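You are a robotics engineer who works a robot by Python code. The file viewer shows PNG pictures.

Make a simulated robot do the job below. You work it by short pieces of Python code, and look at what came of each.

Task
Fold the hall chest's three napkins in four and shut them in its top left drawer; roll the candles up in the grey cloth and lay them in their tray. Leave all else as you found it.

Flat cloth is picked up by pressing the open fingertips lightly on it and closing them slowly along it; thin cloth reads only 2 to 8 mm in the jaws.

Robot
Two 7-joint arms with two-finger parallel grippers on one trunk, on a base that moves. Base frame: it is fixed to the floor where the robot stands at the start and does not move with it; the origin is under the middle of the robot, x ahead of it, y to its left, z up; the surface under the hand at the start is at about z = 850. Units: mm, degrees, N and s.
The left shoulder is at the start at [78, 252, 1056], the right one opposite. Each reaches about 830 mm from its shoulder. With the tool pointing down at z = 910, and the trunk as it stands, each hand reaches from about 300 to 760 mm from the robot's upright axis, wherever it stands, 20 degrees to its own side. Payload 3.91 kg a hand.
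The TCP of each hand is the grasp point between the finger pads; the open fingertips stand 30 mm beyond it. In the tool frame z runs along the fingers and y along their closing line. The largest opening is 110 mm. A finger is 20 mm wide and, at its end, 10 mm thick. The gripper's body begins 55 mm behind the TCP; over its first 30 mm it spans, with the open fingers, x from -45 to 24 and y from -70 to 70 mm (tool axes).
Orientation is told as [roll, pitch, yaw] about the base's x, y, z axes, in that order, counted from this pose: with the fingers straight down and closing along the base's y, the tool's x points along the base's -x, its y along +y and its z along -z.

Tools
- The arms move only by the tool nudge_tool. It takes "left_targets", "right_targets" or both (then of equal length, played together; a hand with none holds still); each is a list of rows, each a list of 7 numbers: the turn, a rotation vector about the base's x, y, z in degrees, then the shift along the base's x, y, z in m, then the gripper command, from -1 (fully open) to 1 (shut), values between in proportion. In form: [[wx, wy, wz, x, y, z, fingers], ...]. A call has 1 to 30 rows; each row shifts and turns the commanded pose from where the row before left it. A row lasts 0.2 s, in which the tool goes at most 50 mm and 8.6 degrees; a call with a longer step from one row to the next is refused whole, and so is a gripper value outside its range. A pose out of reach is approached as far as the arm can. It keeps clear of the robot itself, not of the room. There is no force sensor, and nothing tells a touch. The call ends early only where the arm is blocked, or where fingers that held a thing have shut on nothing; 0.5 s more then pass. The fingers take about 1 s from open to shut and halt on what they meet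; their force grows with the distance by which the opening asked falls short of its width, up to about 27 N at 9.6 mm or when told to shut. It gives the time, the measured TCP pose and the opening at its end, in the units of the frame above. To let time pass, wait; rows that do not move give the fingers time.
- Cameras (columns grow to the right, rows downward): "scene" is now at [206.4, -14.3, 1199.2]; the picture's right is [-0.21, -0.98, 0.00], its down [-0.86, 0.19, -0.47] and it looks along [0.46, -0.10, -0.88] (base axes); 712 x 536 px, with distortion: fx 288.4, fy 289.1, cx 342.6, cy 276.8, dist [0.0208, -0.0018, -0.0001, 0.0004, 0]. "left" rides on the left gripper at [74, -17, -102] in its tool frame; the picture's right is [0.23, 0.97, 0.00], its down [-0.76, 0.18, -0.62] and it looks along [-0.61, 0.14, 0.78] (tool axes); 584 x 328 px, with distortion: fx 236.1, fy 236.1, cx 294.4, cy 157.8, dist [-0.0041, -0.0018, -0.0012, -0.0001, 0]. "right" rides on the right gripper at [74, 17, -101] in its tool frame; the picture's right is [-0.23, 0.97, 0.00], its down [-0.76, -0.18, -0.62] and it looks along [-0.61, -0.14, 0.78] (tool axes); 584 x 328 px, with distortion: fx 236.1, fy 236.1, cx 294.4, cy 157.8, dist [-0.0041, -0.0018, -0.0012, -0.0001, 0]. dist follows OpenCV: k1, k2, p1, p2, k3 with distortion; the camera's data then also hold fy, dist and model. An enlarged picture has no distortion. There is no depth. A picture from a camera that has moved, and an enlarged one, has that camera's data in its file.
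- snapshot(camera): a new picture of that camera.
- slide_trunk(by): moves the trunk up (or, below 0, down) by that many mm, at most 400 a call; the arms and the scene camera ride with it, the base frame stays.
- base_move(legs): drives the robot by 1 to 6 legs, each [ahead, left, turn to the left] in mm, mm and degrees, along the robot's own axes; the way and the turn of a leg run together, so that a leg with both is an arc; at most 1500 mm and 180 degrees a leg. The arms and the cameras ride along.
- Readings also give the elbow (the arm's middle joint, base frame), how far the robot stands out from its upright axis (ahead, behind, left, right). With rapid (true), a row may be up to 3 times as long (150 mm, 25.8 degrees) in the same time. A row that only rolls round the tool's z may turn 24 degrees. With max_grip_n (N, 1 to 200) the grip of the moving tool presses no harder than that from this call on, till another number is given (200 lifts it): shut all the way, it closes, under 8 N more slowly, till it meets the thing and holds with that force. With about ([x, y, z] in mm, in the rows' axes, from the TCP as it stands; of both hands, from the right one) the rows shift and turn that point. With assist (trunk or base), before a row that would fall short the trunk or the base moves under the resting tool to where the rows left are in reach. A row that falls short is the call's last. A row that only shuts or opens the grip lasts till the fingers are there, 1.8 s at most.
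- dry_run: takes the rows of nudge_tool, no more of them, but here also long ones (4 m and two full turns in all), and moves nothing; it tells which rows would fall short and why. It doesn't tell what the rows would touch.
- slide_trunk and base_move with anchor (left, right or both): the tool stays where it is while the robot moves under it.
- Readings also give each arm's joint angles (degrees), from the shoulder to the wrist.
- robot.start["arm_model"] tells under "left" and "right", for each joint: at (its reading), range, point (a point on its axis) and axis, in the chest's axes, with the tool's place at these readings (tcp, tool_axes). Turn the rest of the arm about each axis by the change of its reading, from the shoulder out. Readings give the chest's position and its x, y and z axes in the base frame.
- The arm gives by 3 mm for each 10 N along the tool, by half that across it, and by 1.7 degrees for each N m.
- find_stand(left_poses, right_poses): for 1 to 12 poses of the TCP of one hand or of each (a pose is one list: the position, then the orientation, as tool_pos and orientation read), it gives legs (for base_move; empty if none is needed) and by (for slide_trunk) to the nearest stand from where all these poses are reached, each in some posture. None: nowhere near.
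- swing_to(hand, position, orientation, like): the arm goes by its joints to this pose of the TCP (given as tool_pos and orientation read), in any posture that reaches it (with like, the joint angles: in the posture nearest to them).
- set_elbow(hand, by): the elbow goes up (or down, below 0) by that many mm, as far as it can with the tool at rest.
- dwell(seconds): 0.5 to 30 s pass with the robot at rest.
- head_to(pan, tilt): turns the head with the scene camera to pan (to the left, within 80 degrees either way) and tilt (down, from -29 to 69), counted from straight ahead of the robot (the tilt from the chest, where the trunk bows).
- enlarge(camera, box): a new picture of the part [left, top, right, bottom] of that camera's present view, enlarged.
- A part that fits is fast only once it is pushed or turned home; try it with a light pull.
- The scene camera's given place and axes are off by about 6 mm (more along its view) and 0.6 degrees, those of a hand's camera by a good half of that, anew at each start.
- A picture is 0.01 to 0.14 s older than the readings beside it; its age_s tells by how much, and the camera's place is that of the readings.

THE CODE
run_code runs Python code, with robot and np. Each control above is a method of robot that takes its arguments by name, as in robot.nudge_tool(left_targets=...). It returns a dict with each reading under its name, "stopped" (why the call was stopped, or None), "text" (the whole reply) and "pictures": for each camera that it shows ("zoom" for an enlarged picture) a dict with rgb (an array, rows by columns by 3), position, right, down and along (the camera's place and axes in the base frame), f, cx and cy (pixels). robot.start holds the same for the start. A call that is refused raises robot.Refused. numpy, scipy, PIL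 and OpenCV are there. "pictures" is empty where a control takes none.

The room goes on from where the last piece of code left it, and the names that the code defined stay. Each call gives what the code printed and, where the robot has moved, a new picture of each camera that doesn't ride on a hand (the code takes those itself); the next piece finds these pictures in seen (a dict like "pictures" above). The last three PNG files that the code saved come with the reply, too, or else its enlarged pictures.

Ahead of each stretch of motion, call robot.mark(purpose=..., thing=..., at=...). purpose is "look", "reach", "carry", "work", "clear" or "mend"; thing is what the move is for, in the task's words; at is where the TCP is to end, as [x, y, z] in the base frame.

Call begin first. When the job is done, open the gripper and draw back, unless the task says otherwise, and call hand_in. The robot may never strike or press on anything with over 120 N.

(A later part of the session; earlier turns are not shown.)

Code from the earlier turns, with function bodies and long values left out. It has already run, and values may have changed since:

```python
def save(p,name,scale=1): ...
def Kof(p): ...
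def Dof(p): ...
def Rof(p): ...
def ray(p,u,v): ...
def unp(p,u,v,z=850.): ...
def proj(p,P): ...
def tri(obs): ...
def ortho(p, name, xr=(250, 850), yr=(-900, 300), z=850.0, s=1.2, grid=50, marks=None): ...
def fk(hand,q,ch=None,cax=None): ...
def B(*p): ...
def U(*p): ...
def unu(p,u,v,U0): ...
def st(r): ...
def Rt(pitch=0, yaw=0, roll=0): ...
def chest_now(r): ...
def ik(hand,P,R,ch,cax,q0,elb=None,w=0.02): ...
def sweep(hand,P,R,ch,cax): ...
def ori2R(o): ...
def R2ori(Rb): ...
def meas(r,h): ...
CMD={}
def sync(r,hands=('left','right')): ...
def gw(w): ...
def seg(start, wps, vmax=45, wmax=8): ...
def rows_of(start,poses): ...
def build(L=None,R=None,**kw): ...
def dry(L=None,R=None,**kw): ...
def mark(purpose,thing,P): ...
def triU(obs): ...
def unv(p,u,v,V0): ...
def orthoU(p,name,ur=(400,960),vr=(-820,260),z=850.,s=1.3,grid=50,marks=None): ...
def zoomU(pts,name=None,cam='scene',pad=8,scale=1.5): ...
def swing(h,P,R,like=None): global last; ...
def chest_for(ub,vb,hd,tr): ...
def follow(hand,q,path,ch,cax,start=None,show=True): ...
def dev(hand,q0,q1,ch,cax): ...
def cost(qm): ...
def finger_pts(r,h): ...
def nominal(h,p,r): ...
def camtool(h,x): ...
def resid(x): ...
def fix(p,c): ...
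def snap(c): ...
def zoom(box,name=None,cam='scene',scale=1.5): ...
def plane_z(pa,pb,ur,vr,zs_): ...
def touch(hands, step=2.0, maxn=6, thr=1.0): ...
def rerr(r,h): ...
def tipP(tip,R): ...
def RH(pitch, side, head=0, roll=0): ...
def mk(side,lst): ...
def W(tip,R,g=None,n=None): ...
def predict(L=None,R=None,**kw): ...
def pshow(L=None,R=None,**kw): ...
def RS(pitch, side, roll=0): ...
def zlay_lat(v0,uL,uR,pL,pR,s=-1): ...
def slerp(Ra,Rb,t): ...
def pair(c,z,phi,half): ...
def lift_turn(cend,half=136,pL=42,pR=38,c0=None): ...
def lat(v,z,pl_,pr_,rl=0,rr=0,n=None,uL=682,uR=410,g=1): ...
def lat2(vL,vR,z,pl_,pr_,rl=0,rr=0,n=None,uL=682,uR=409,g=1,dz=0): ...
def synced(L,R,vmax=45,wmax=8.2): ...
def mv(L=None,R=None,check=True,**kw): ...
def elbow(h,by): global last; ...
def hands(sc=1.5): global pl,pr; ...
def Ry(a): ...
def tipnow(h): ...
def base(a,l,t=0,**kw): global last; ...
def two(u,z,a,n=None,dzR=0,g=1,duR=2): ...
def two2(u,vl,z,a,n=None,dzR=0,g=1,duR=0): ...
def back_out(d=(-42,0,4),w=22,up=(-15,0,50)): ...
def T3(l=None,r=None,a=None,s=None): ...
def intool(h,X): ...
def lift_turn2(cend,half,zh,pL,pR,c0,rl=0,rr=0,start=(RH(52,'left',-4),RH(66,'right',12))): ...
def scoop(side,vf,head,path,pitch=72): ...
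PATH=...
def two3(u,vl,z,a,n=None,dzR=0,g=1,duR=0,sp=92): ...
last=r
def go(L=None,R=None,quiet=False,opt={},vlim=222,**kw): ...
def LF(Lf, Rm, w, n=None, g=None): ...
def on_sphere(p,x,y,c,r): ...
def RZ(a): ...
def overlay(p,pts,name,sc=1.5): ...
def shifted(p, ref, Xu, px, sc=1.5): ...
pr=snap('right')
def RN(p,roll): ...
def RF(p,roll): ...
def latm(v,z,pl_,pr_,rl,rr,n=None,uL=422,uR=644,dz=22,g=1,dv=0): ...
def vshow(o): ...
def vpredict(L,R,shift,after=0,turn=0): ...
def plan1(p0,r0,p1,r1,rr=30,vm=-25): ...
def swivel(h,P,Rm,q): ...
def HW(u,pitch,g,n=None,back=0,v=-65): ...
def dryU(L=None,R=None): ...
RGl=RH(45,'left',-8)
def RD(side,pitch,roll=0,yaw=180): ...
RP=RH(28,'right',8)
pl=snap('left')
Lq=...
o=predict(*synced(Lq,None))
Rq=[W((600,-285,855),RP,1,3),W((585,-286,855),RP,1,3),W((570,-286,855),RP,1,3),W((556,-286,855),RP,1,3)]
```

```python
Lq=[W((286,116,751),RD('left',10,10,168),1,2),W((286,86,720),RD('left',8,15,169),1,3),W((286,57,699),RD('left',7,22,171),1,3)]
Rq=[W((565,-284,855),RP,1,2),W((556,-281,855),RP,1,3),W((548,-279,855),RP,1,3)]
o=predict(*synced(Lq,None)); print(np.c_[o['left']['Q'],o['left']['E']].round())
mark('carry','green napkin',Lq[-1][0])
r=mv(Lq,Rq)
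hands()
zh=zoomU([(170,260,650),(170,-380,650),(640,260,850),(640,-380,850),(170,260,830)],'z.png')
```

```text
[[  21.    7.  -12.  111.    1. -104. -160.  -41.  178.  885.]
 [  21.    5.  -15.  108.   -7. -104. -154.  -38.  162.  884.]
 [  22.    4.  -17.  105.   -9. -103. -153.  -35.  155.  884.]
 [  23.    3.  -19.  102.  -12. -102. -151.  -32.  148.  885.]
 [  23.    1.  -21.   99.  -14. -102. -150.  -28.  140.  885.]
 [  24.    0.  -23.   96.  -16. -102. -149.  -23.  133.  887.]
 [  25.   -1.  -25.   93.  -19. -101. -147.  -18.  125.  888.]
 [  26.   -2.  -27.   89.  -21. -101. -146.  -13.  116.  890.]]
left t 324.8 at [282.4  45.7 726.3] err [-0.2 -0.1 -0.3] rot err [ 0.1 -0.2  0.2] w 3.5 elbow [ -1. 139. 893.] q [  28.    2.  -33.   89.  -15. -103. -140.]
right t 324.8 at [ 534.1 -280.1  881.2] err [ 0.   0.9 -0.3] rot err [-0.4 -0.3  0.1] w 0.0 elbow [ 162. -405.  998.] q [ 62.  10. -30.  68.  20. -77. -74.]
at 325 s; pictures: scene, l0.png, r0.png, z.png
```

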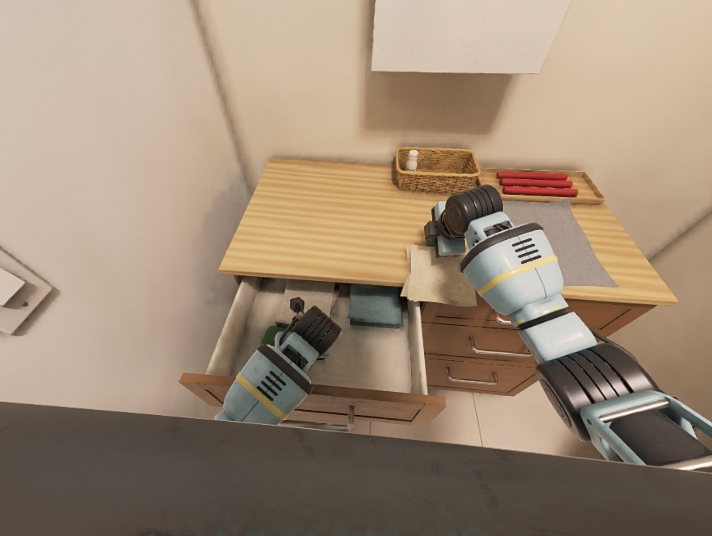

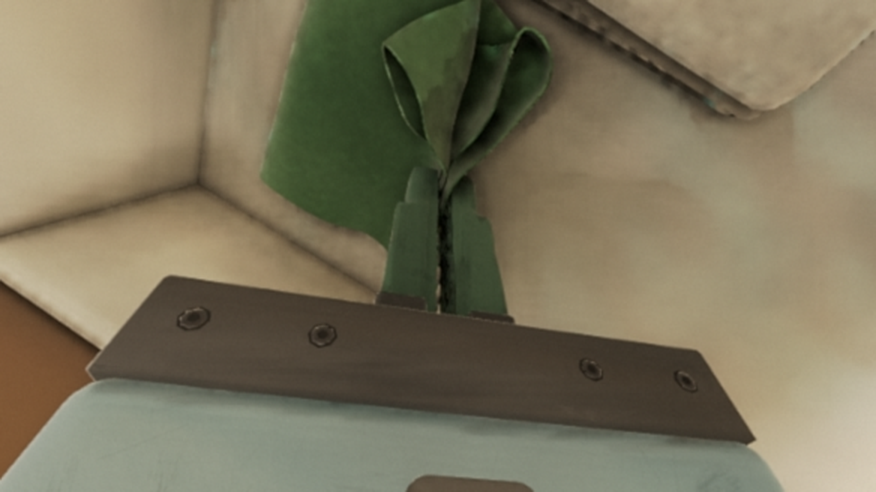

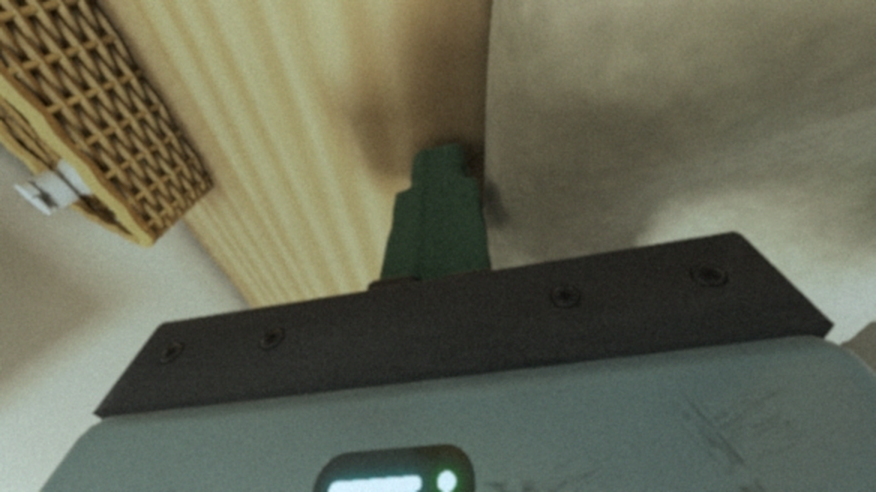

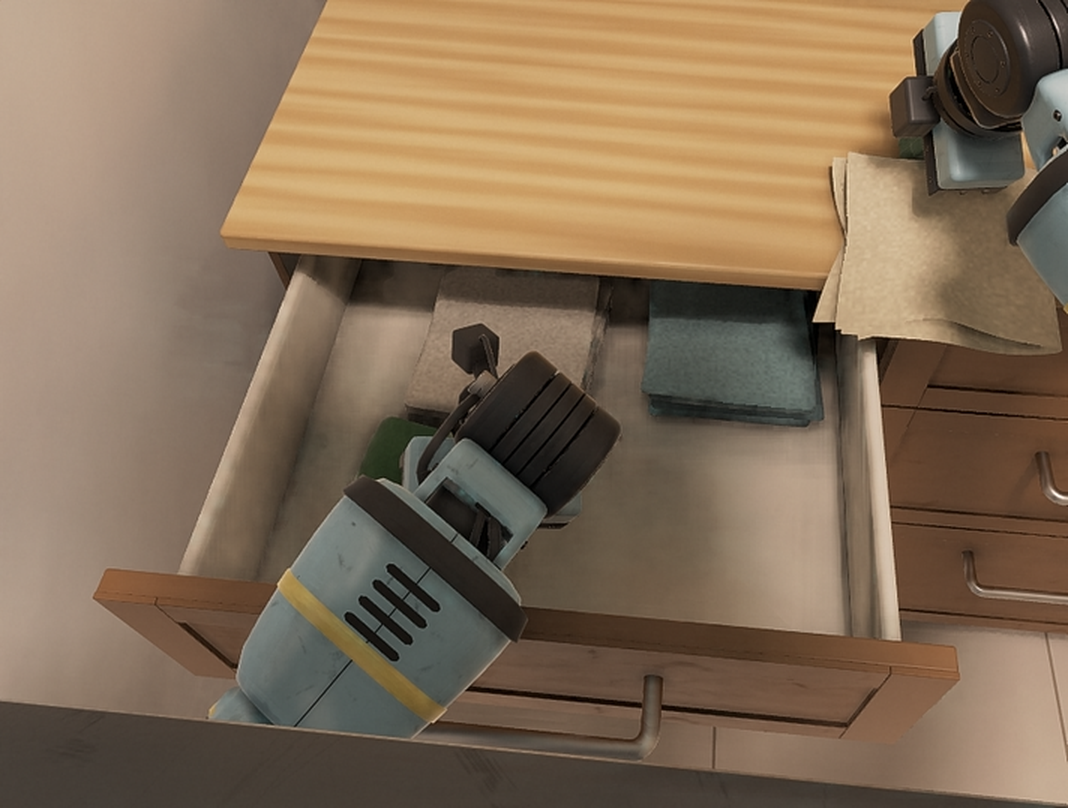

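```python
RLc=CMD['left']['R']; RBs=RH(72,'right',10)
Lq=[W((286,56,701),RLc,gw(24),2),W((286,28,700),RLc,gw(26),3),W((286,2,703),RLc,gw(26),2),W((288,-8,760),RD('left',10,16,160),gw(26),3),W((305,5,880),RD('left',22,4,130),gw(26),5)]
Rq=[W((553,-279,880),RP,1,2),W((520,-281,925),RH(36,'right',8),gw(20),3),W((430,-284,940),RH(50,'right',9),gw(45),2),W((366,-285,900),RH(66,'right',10),gw(80),3)]+scoop('right',-276,10,[(374,848,90,5)])
o=predict(*synced(Lq,Rq)); print(np.c_[o['left']['Q'][::2],o['left']['E'][::2]].round()); pshow(Lq,Rq)
mark('clear','green napkin',Lq[-1][0])
r=mv(Lq,Rq)
hands()
zh=zoomU([(170,260,650),(170,-380,650),(560,260,850),(560,-380,850),(170,260,830)],'z.png')
```

```text
[[  29.    2.  -33.   89.  -15. -103. -141.    0.  139.  893.]
 [  29.    1.  -34.   88.  -15. -103. -140.    2.  132.  894.]
 [  30.   -1.  -35.   86.  -16. -103. -139.    6.  119.  896.]
 [  30.   -3.  -36.   84.  -17. -104. -138.   10.  107.  898.]
 [  30.   -4.  -35.   88.  -18. -106. -135.    7.  100.  898.]
 [  29.   -6.  -32.   97.  -18. -109. -132.   -1.   95.  896.]
 [  27.   -7.  -28.  107.  -19. -110. -127.   -9.   88.  895.]
 [  26.  -10.  -24.  116.  -20. -111. -121.  -13.   75.  897.]]
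left max err 0.0 elbow v 66.0 139.0 min z 893.0 end [-12.  66. 899.] q end [  26.  -11.  -22.  120.  -20. -112. -118.]
right max err 0.0 elbow v -510.0 -405.0 min z 903.0 end [ -94. -481.  903.] q end [ 11.  23. -27. 115. -24. -35. -46.]
left t 329.2 at [293.1   3.1 907.8] err [-0.7  0.2  0.1] rot err [-0.1  0.2  0. ] w 26.6 elbow [ -2.  87. 896.] q [  28.   -7.  -24.  120.  -16. -114. -113.]
right t 329.2 at [ 345.9 -286.2  857.1] err [ 0.   1.1 -0.2] rot err [-0.  -0.   0.1] w 91.0 elbow [ -99. -471.  899.] q [ 10.  22. -25. 115. -22. -34. -50.]
at 329 s; pictures: scene, l0.png, r0.png, z.png
```

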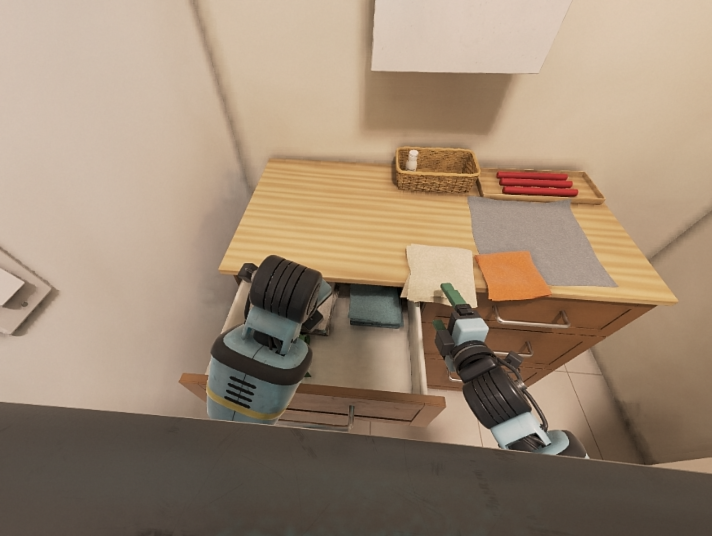

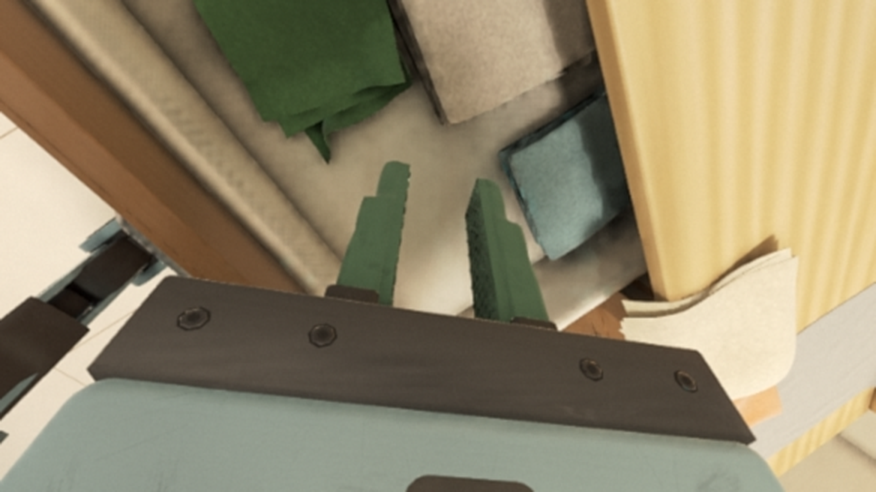

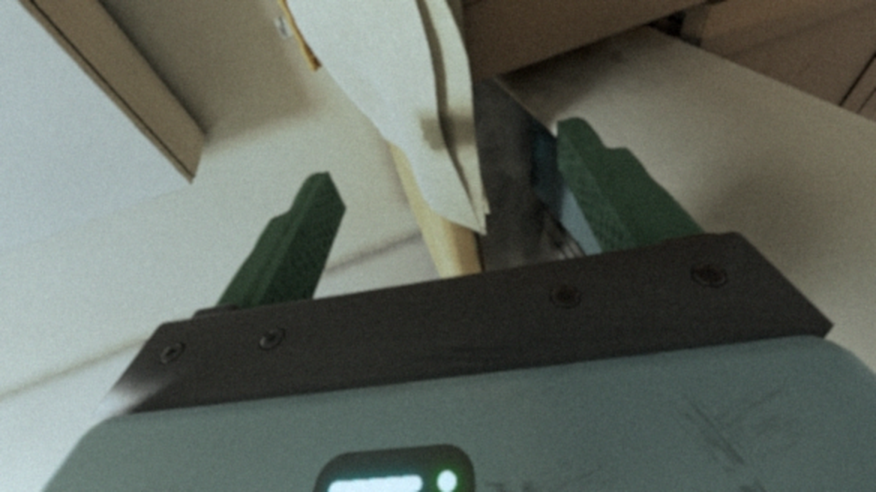

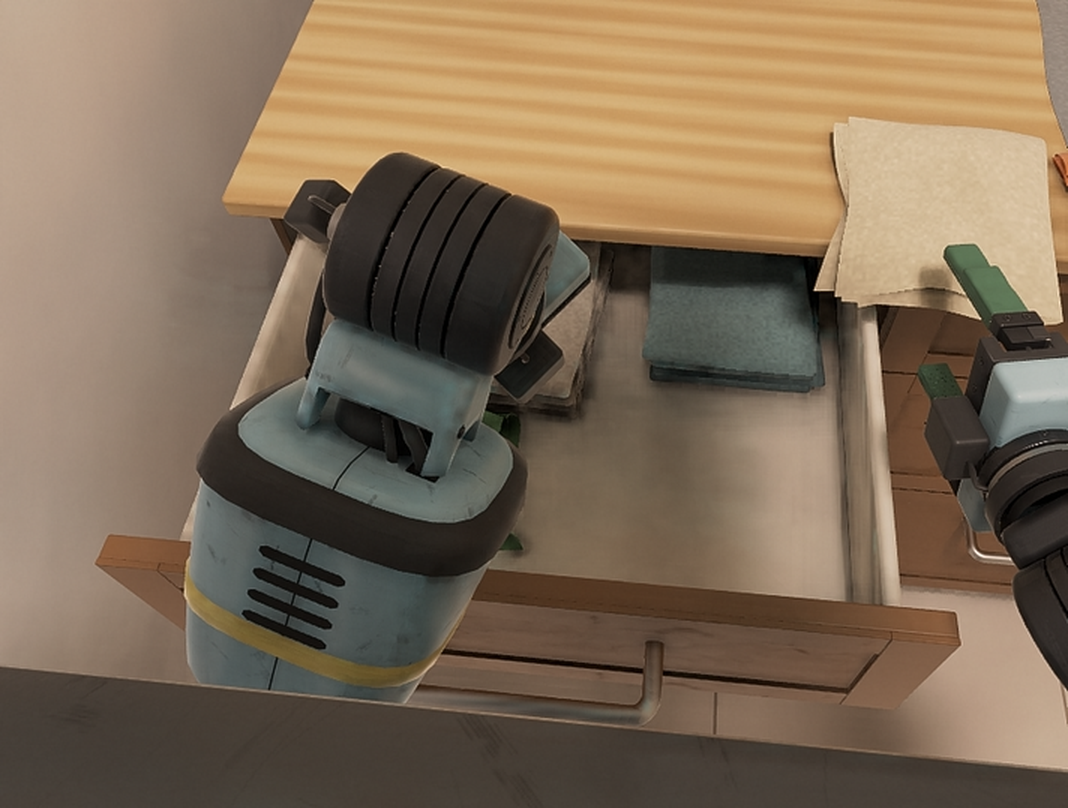

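```python
zl=zoom((120,0,300,120),'zl.png','left')
print([U(unp(pl,x/1.5,y/1.5,680)).round(1) for x,y in [(197,3),(262,118),(288,137),(328,162),(408,84),(385,0)]])
print('beige',triU([(pl,623/1.5,298/1.5),(zh,815/1.5,290/1.5)]),triU([(pr,484/1.5,235/1.5),(zh,815/1.5,290/1.5)]))
zb=zoomU([(370,-170,850),(370,-380,850),(560,-170,890),(560,-380,890)],'z.png')
zr=zoom((230,0,420,180),'zr.png','right')
```

```text
[array([243.2, 139.1, 680. ]), array([229.3,  56.8, 680. ]), array([236.8,  34.4, 680. ]), array([251.7,  -0.6, 680. ]), array([349.9,  19.2, 680. ]), array([365.2,  81.6, 680. ])]
beige (array([ 406.8, -204.1,  819.7]), array([2.8, 2.8])) (array([ 402.7, -201.9,  825.8]), array([3., 3.]))
at 329 s; pictures: zl.png, z.png, zr.png
```

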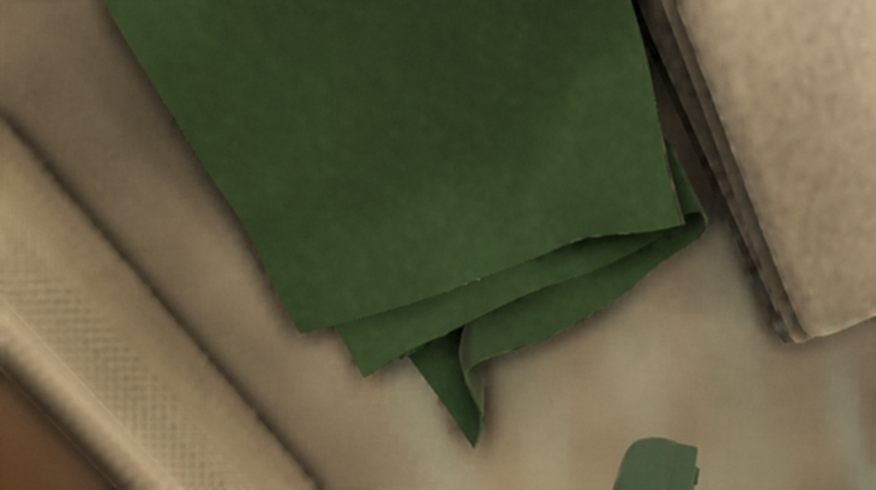

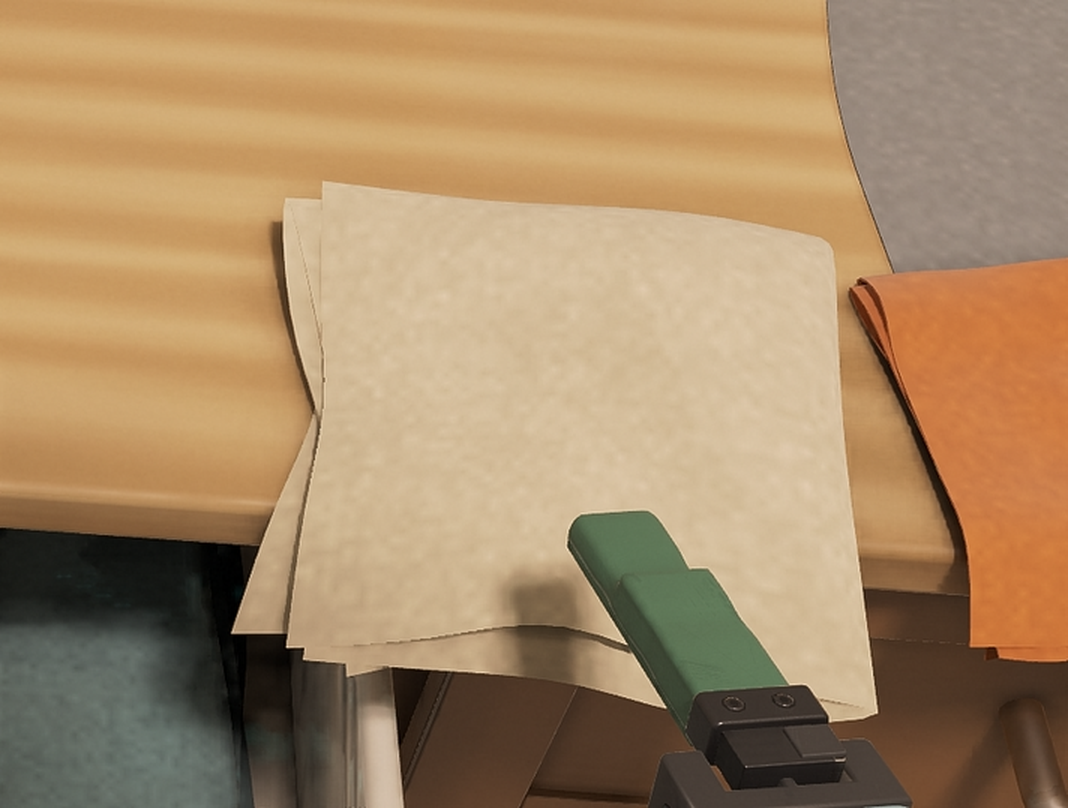

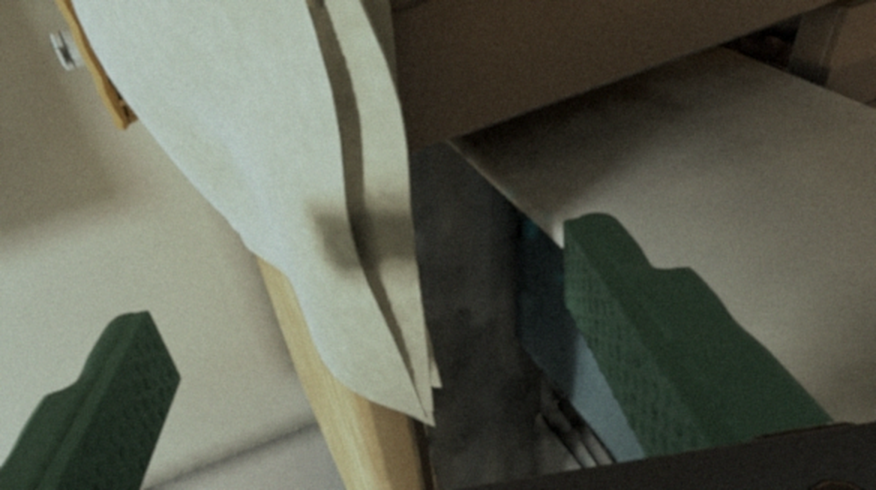

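```python
P4=[(395,843,96,1),(443,843,96,3),(444,846,90,1)]+PATH[2:]
Rq=scoop('right',-274,10,P4)
RLc=CMD['left']['R']; N=len(Rq)
Lq=[W(np.array([305,5,880.])+(np.array([385,58,985.])-[305,5,880])*min(1,(i+1)/6),slerp(RLc,RGl,min(1,(i+1)/6)),gw(26),1) for i in range(N)]
pshow(Lq,Rq)
mark('reach','beige napkin',Rq[-1][0])
r=mv(Lq,Rq)
zr=zoom((230,0,420,180),'zr.png','right')
zg=zoomU([(200,190,680),(200,-50,680),(400,190,680),(400,-50,680)],'z.png')
zb=zoomU([(370,-170,850),(370,-380,850),(560,-170,890),(560,-380,890)],'zb.png')
```

```text
left max err 0.0 elbow v 58.0 84.0 min z 898.0 end [ 25.  58. 912.] q end [  33.  -14.   -5.  128.   -9.  -99. -100.]
right max err 0.0 elbow v -464.0 -452.0 min z 896.0 end [ -56. -462.  898.] q end [ 18.  20. -27. 109. -19. -35. -51.]
left t 333.0 at [ 363.5   61.2 1006.5] err [-0.5  0.3  0.3] rot err [-0.2  0.1 -0. ] w 26.6 elbow [ 28.  83. 908.] q [  33.  -10.   -7.  128.   -6. -100.  -95.]
right t 333.0 at [ 389.  -276.4  862.8] err [0.1 1.4 0.5] rot err [ 0.1 -0.4  0. ] w 3.8 elbow [ -57. -461.  897.] q [ 18.  20. -27. 108. -20. -34. -50.]
at 337 s; pictures: scene, zr.png, z.png, zb.png
```

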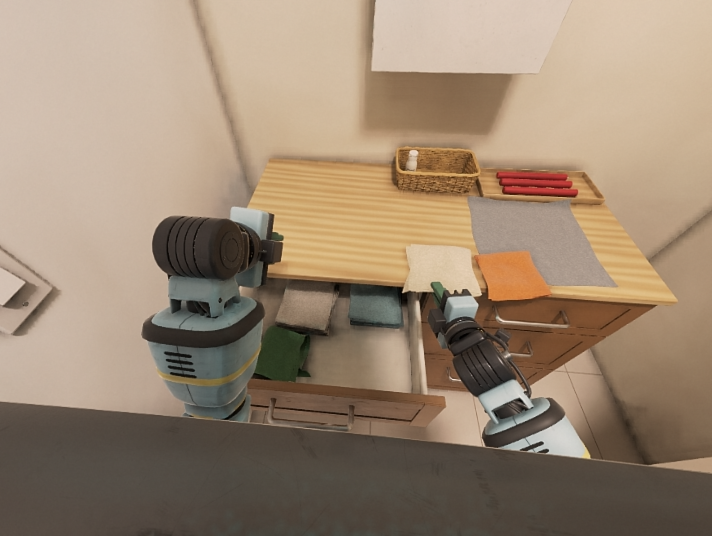

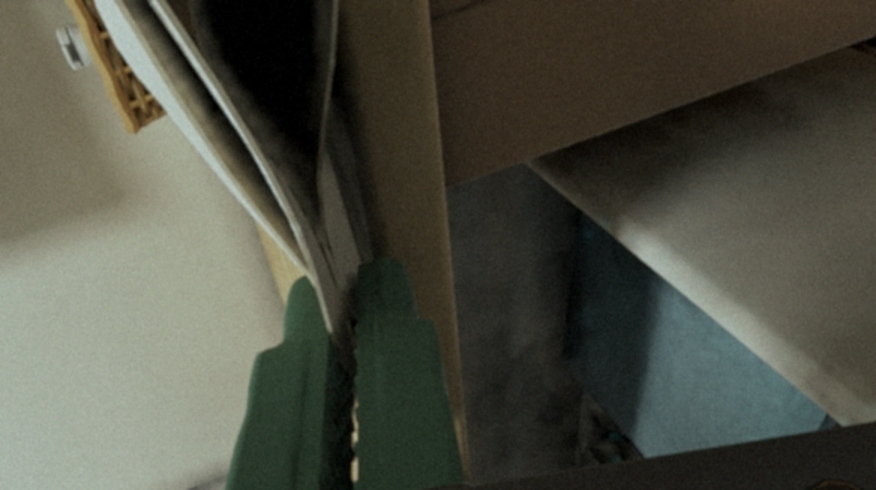

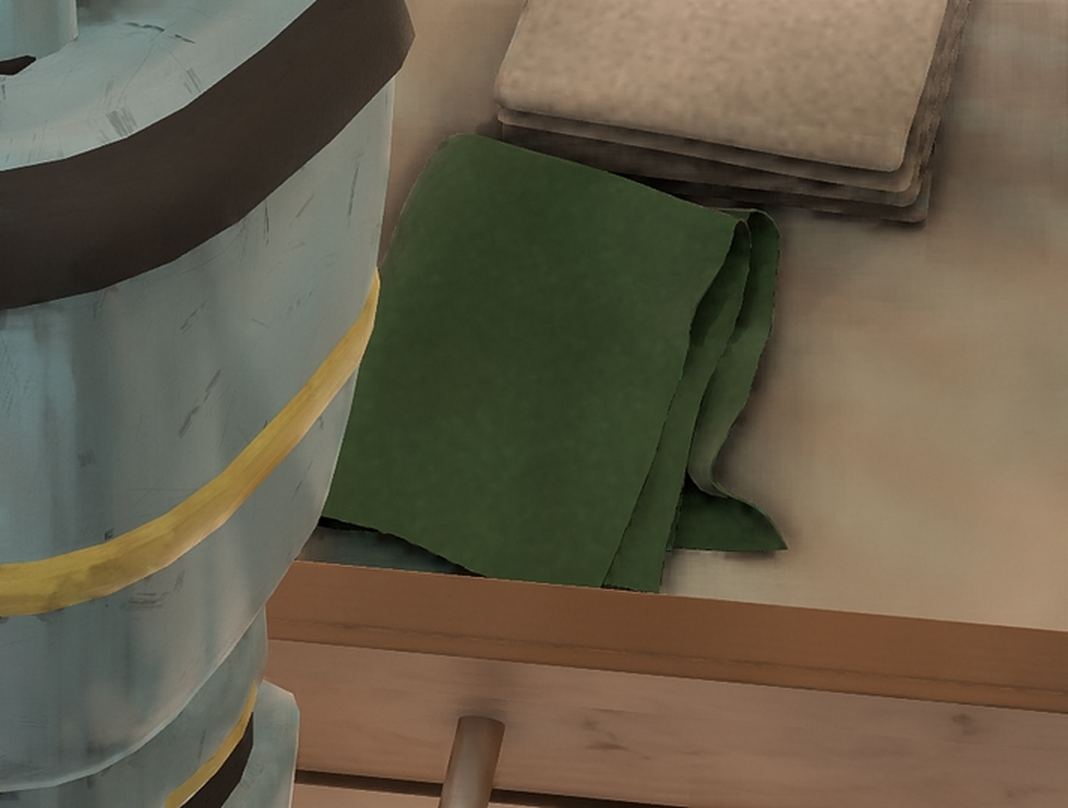

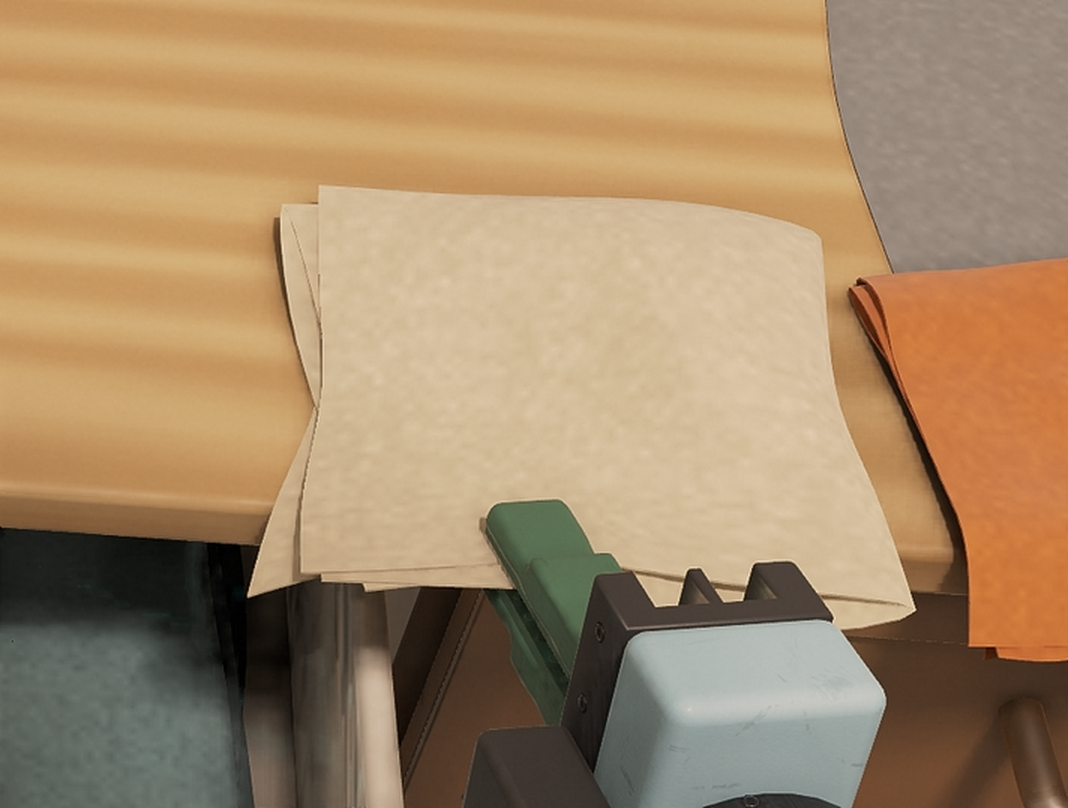

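```python
for nm,a,b in [('X',(787,548),(477,445)),('curl',(714,470),(470,370)),('upper loop',(742,222),(683,225)),('lower loop',(778,235),(705,222)),('edge at 2nd',(668,550),(408,357))]:
    print(nm,triU([(zg,a[0]/1.5,a[1]/1.5),(zl,b[0]/1.5,b[1]/1.5)]))
print([U(unp(zl,x/1.5,y/1.5,z_)).round(1) for x,y,z_ in [(299,332,690),(365,376,686),(299,332,680),(365,376,680)]])
print([U(unp(zg,x/1.5,y/1.5,z_)).round(1) for x,y,z_ in [(455,135,692),(320,518,685),(605,585,685),(658,590,683)]])
pl=snap('left'); save(pl,'l0.png',1.5)
zg2=zoomU([(220,80,680),(220,-20,680),(330,80,680),(330,-20,680)],'z.png',pad=3)
```

```text
X (array([252.6,  -3.4, 679.5]), array([1.7, 1.7]))
curl (array([266.9,  19.7, 699. ]), array([2.3, 2.3]))
upper loop (array([345.2,  23.4, 703.3]), array([1.9, 1.9]))
lower loop (array([358. ,  16.6, 669.9]), array([1.6, 1.6]))
edge at 2nd (array([250.5,  31.4, 677.4]), array([0.4, 0.4]))
[array([230.2,  54.3, 690. ]), array([237.1,  34.5, 686. ]), array([228.4,  54. , 680. ]), array([236.1,  33.9, 680. ])]
[array([374.9, 123.9, 692. ]), array([248.4, 135.4, 685. ]), array([236.3,  46.2, 685. ]), array([236.9,  30.8, 683. ])]
at 341 s; pictures: l0.png, z.png
```

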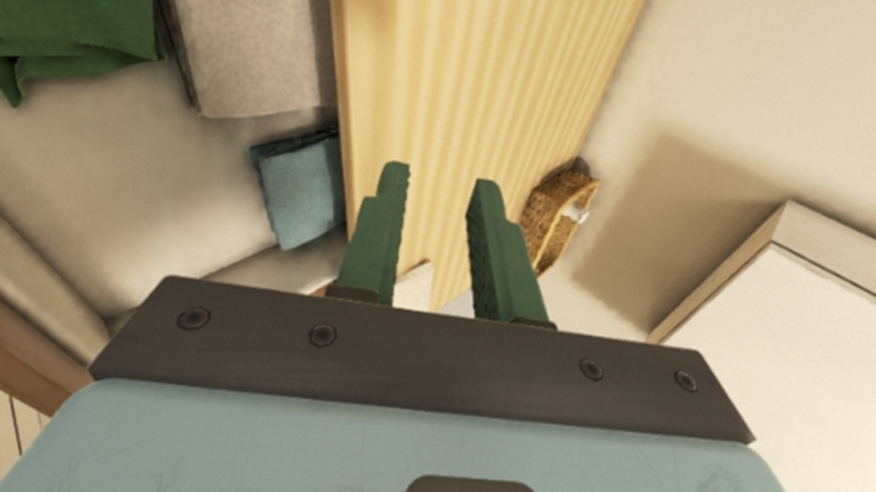

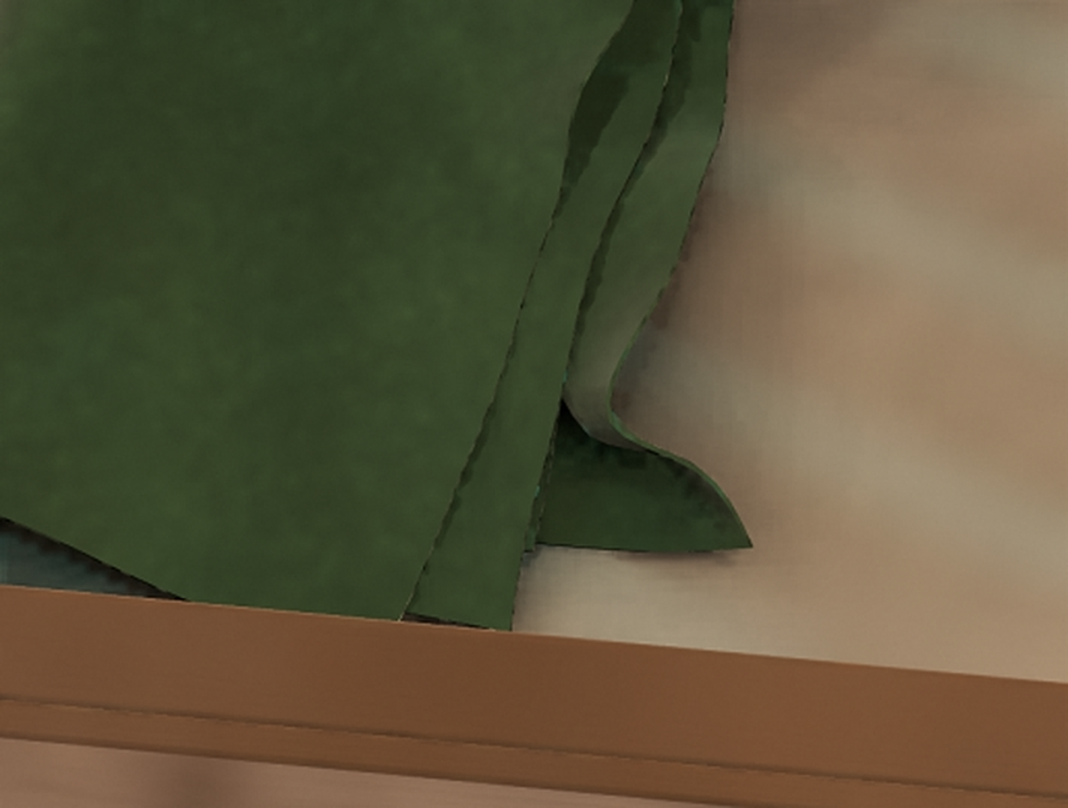

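```python
def RY(pitch,yaw,roll=0): return Rt(pitch,yaw,roll)
Rq=[W((412,-270,900),RH(64,'right',8),1,2),W((388,-255,985),RY(52,98),1,3),W((338,-236,978),RY(44,125),1,4),W((302,-228,910),RY(30,155),1,4),W((288,-226,812),RY(13,174),1,4)]
R2=[W((288,-222,790),RY(11,176,-2),1,1),W((288,-195,760),RY(10,176,-8),1,2),W((288,-155,723),RY(8,176,-15),1,3),W((288,-118,699),RY(7,176,-22),1,3)]
o=predict(*synced(None,Rq+R2))['right']; print(o['err']); print(np.c_[o['Q'][::2],o['E'][::2]].round()); print(dryU(None,Rq+R2))
```

```text
7.931429541616436e-05
[[  21.   21.  -29.  114.  -14.  -46.  -53.  -41. -470.  903.]
 [  29.   20.  -30.  123.   -7.  -69.  -59.   -1. -462.  908.]
 [  39.   15.  -32.  128.   -5.  -95.  -64.   56. -430.  922.]
 [  41.   17.  -36.  131.   -1. -102.  -72.   66. -442.  930.]
 [  44.   18.  -41.  133.    2. -108.  -80.   78. -448.  939.]
 [  45.   21.  -43.  132.    8. -109.  -87.   77. -461.  943.]
 [  46.   23.  -47.  130.   13. -109.  -95.   79. -470.  947.]
 [  46.   24.  -49.  126.   19. -107. -103.   77. -477.  949.]
 [  45.   25.  -51.  118.   25. -104. -111.   75. -479.  949.]
 [  46.   23.  -55.  109.   27. -101. -118.   80. -468.  947.]
 [  48.   16.  -60.   99.   22. -103. -116.   91. -427.  941.]
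 [  49.    9.  -64.   89.   19. -103. -115.   99. -386.  940.]
 [  51.    2.  -66.   78.   16. -103. -114.  106. -344.  944.]
 [  53.   -6.  -69.   65.   15. -102. -113.  109. -298.  954.]]
every row is in reach
at 345 s; pictures: scene
```

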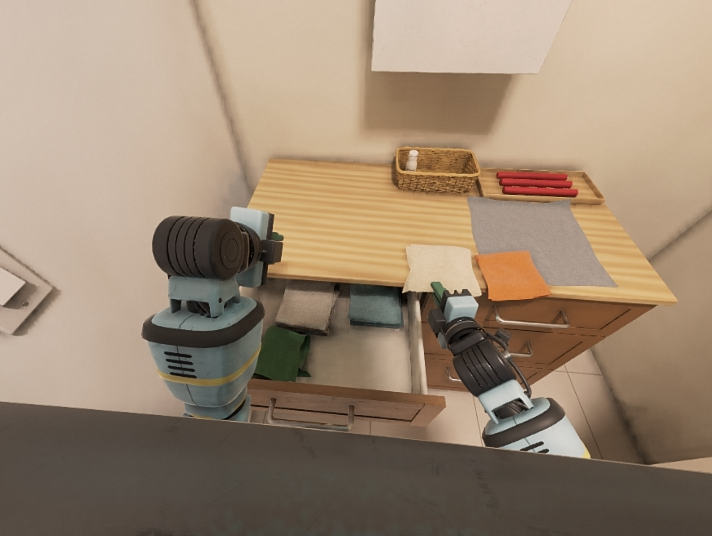

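```python
mark('carry','beige napkin',Rq[-1][0])
r=mv(None,Rq)
hands()
zh=zoomU([(170,60,650),(170,-300,650),(460,60,850),(460,-300,850),(170,-300,830)],'z.png')
```

```text
right t 350.6 at [ 280.9 -225.2  840.9] err [-0.3  0.8 -0.3] rot err [-0.1  0.  -0.3] w 3.5 elbow [  78. -478.  949.] q [  46.   24.  -53.  114.   28. -102. -116.]
at 351 s; pictures: scene, l0.png, r0.png, z.png
```

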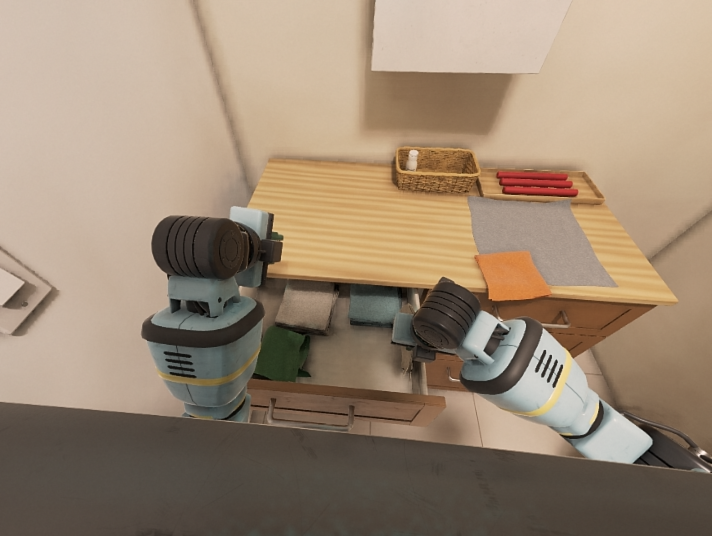

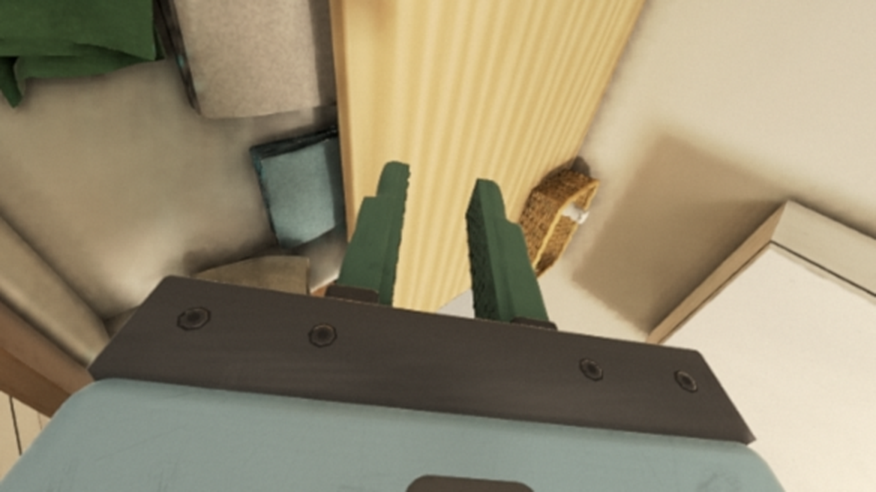

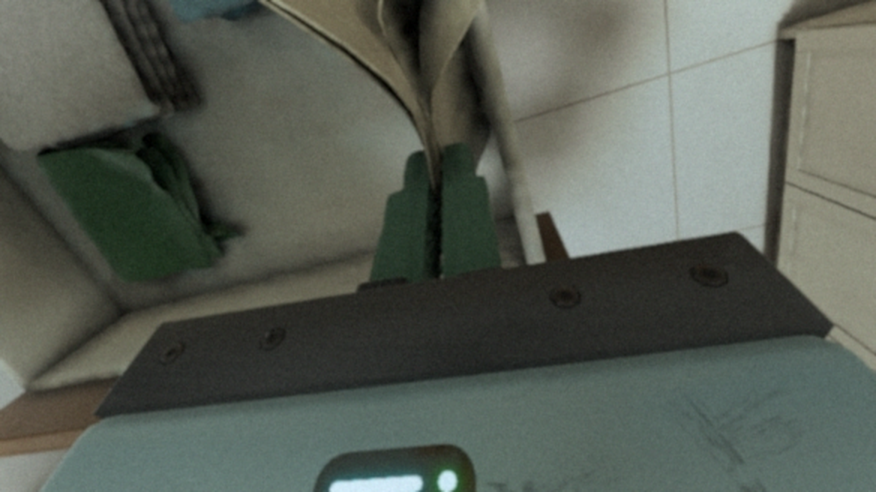

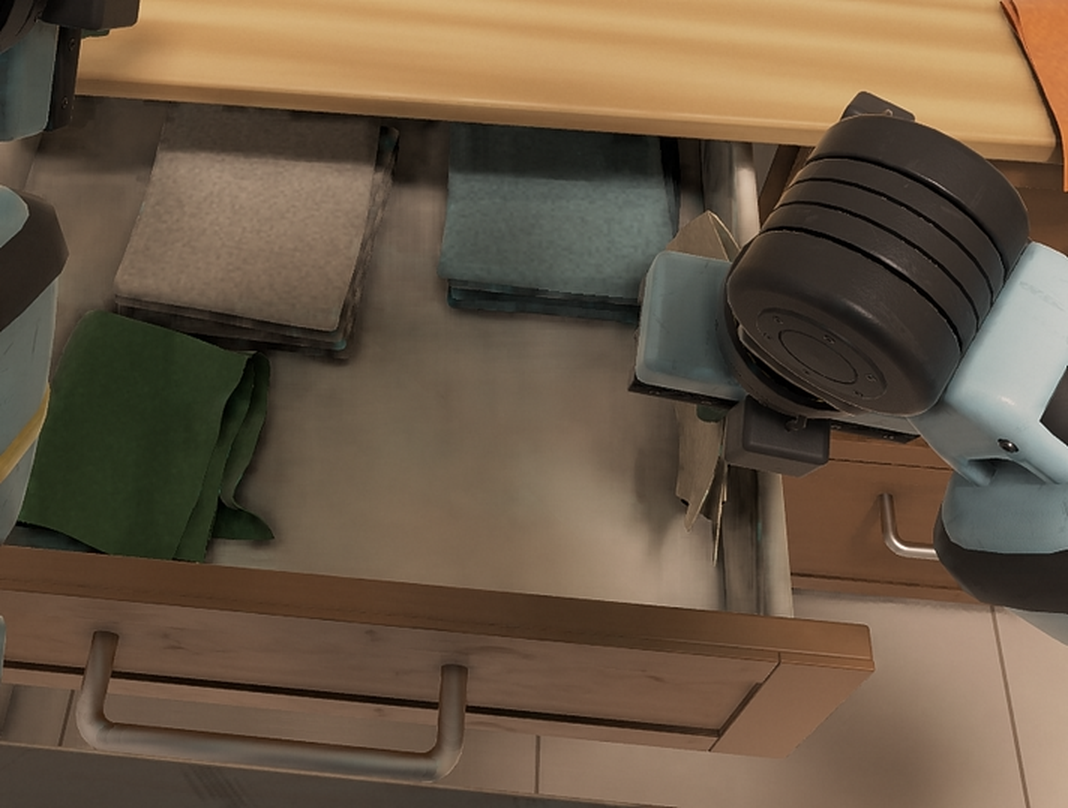

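```python
mark('carry','beige napkin',R2[-1][0])
r=mv(None,R2)
hands()
zh=zoomU([(170,60,650),(170,-300,650),(460,60,850),(460,-300,850),(170,-300,830)],'z.png')
```

```text
right t 353.6 at [ 284.9 -105.9  727.9] err [0.3 0.8 1.3] rot err [-0.6 -0.2 -0. ] w 4.5 elbow [ 113. -297.  955.] q [  53.   -6.  -70.   64.   15. -102. -112.]
at 354 s; pictures: scene, l0.png, r0.png, z.png
```

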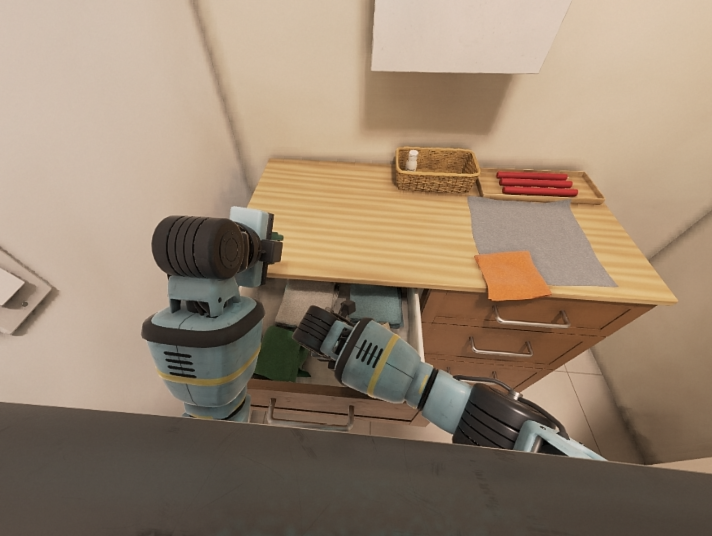

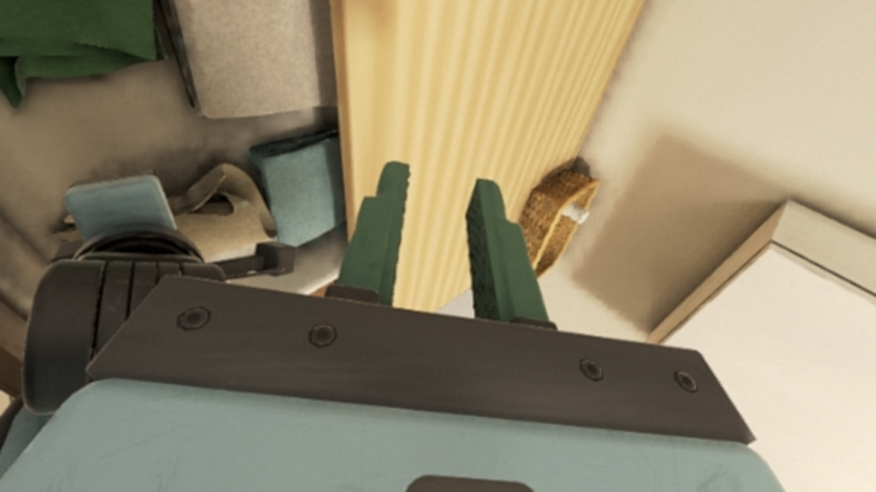

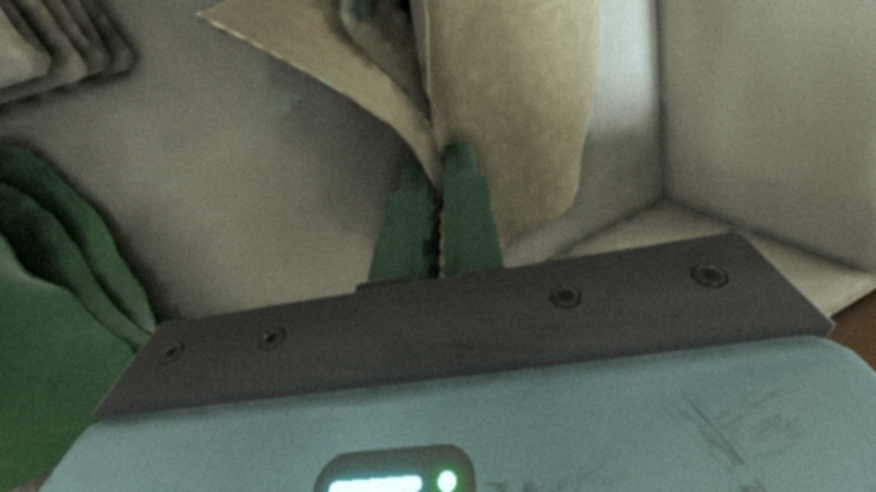

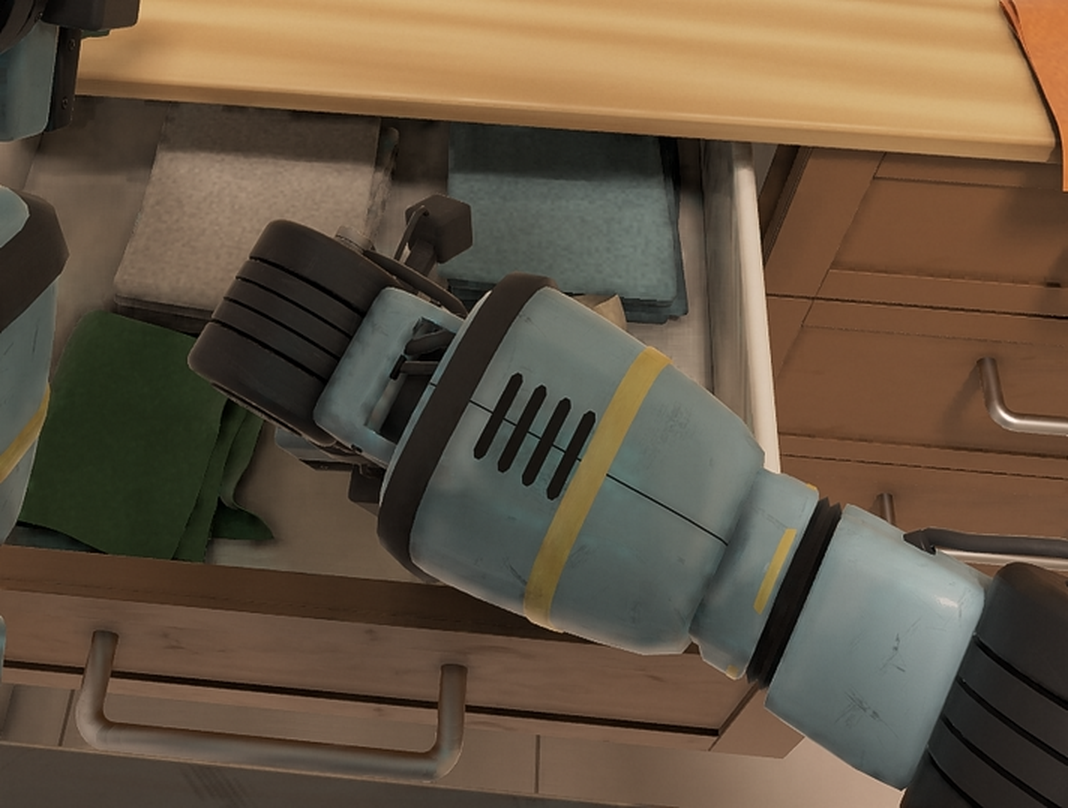

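```python
zl=zoom((60,90,220,200),'zl.png','left'); zr=zoom((120,0,440,180),'zr.png','right')
print([U(unp(pr,x/1.5,y/1.5,682)).round(1) for x,y in [(603,30),(577,200),(505,247)]])
print(triU([(pr,198/1.5,14/1.5),(pl,222/1.5,163/1.5)]))
```

```text
[array([ 307.7, -214.5,  682. ]), array([ 231.2, -187.3,  682. ]), array([ 225.3, -139.8,  682. ])]
(array([360.8, -69.7, 717.9]), array([3.4, 3.4]))
at 354 s; pictures: zl.png, zr.png
```

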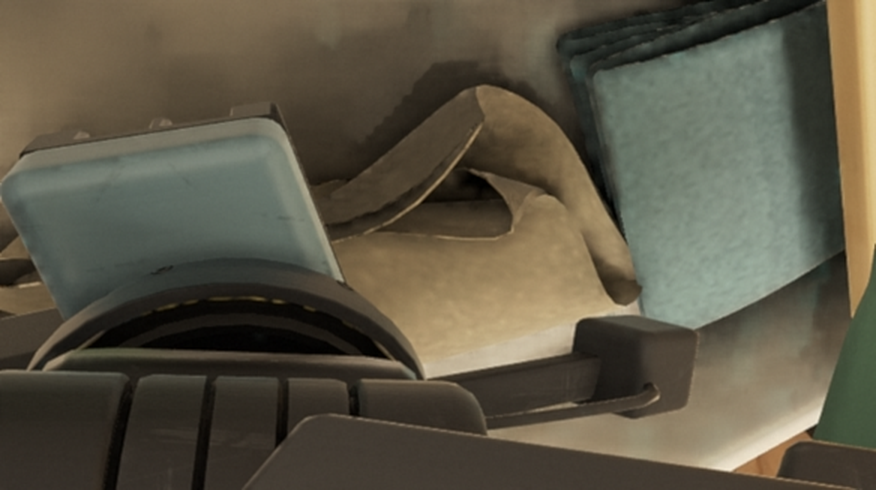

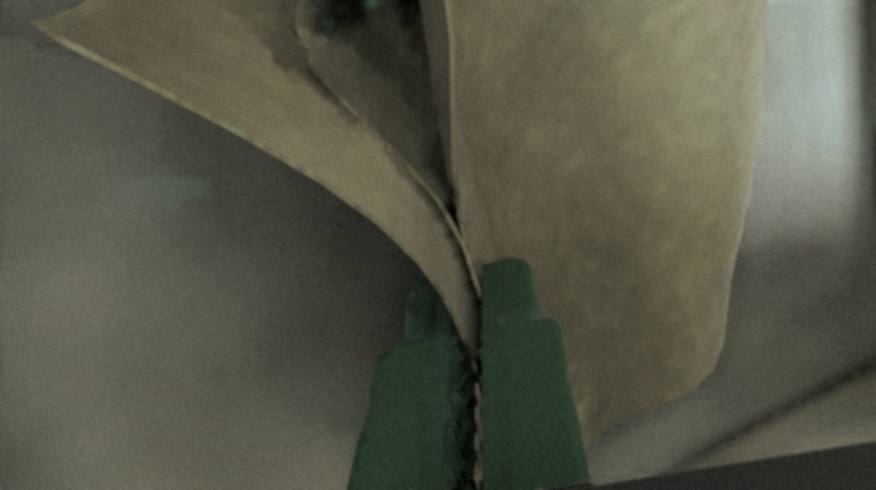

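```python
Ra=RY(7,176,-34)
Rq=[W((288,-110,698),Ra,1,2),W((288,-110,703),Ra,gw(26),2),W((288,-82,702),Ra,gw(26),3),W((287,-58,706),Ra,gw(26),2),W((278,-50,745),RY(5,178,-8),gw(26),4),W((266,-35,735),RY(3,180,28),gw(26),5)]
o=predict(*synced(None,Rq))['right']; print(o['err']); print(np.c_[o['Q'][::2],o['E'][::2]].round())
mark('clear','beige napkin',Rq[-1][0])
r=mv(None,Rq)
hands()
zh=zoomU([(170,160,650),(170,-300,650),(460,160,850),(460,-300,850),(170,-300,830)],'z.png')
```

```text
20.027933049176976
[[  55.  -11.  -72.   56.   14. -103. -112.  114. -270.  965.]
 [  57.  -17.  -73.   45.   13. -104. -112.  113. -237.  980.]
 [  58.  -19.  -76.   42.   17. -102. -110.  117. -227.  989.]
 [  64.  -20.  -90.   40.   33.  -99. -105.  132. -219. 1008.]
 [  65.  -20.  -90.   43.   33.  -99. -103.  133. -219. 1010.]
 [  67.  -14.  -87.   56.   38.  -97. -102.  152. -253. 1010.]
 [  66.   -4.  -83.   73.   41.  -93. -102.  161. -310.  999.]
 [  62.    4.  -79.   83.   42.  -82. -105.  151. -357.  982.]
 [  58.   11.  -75.   88.   46.  -69. -111.  132. -397.  966.]]
Traceback (most recent call last):
  File "code192", line 5, in <module>
    r=mv(None,Rq)
  File "code59", line 19, in mv
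    if 'every row' not in d['text']: raise RuntimeError('dry run: '+d['text'])
                                     ^^^^^^^^^^^^^^^^^^^^^^^^^^^^^^^^^^^^^^^^^
RuntimeError: dry run: right hand would fall short: row 2, 5, 6, 7, 8, 9 (row 2: the arm would meet the robot's body; short by 4.0 mm and 3.0 degrees; another posture of the arm reaches the last pose; with assist the robot looks for a place from which the rows are in reach)
at 354 s; pictures: scene
```

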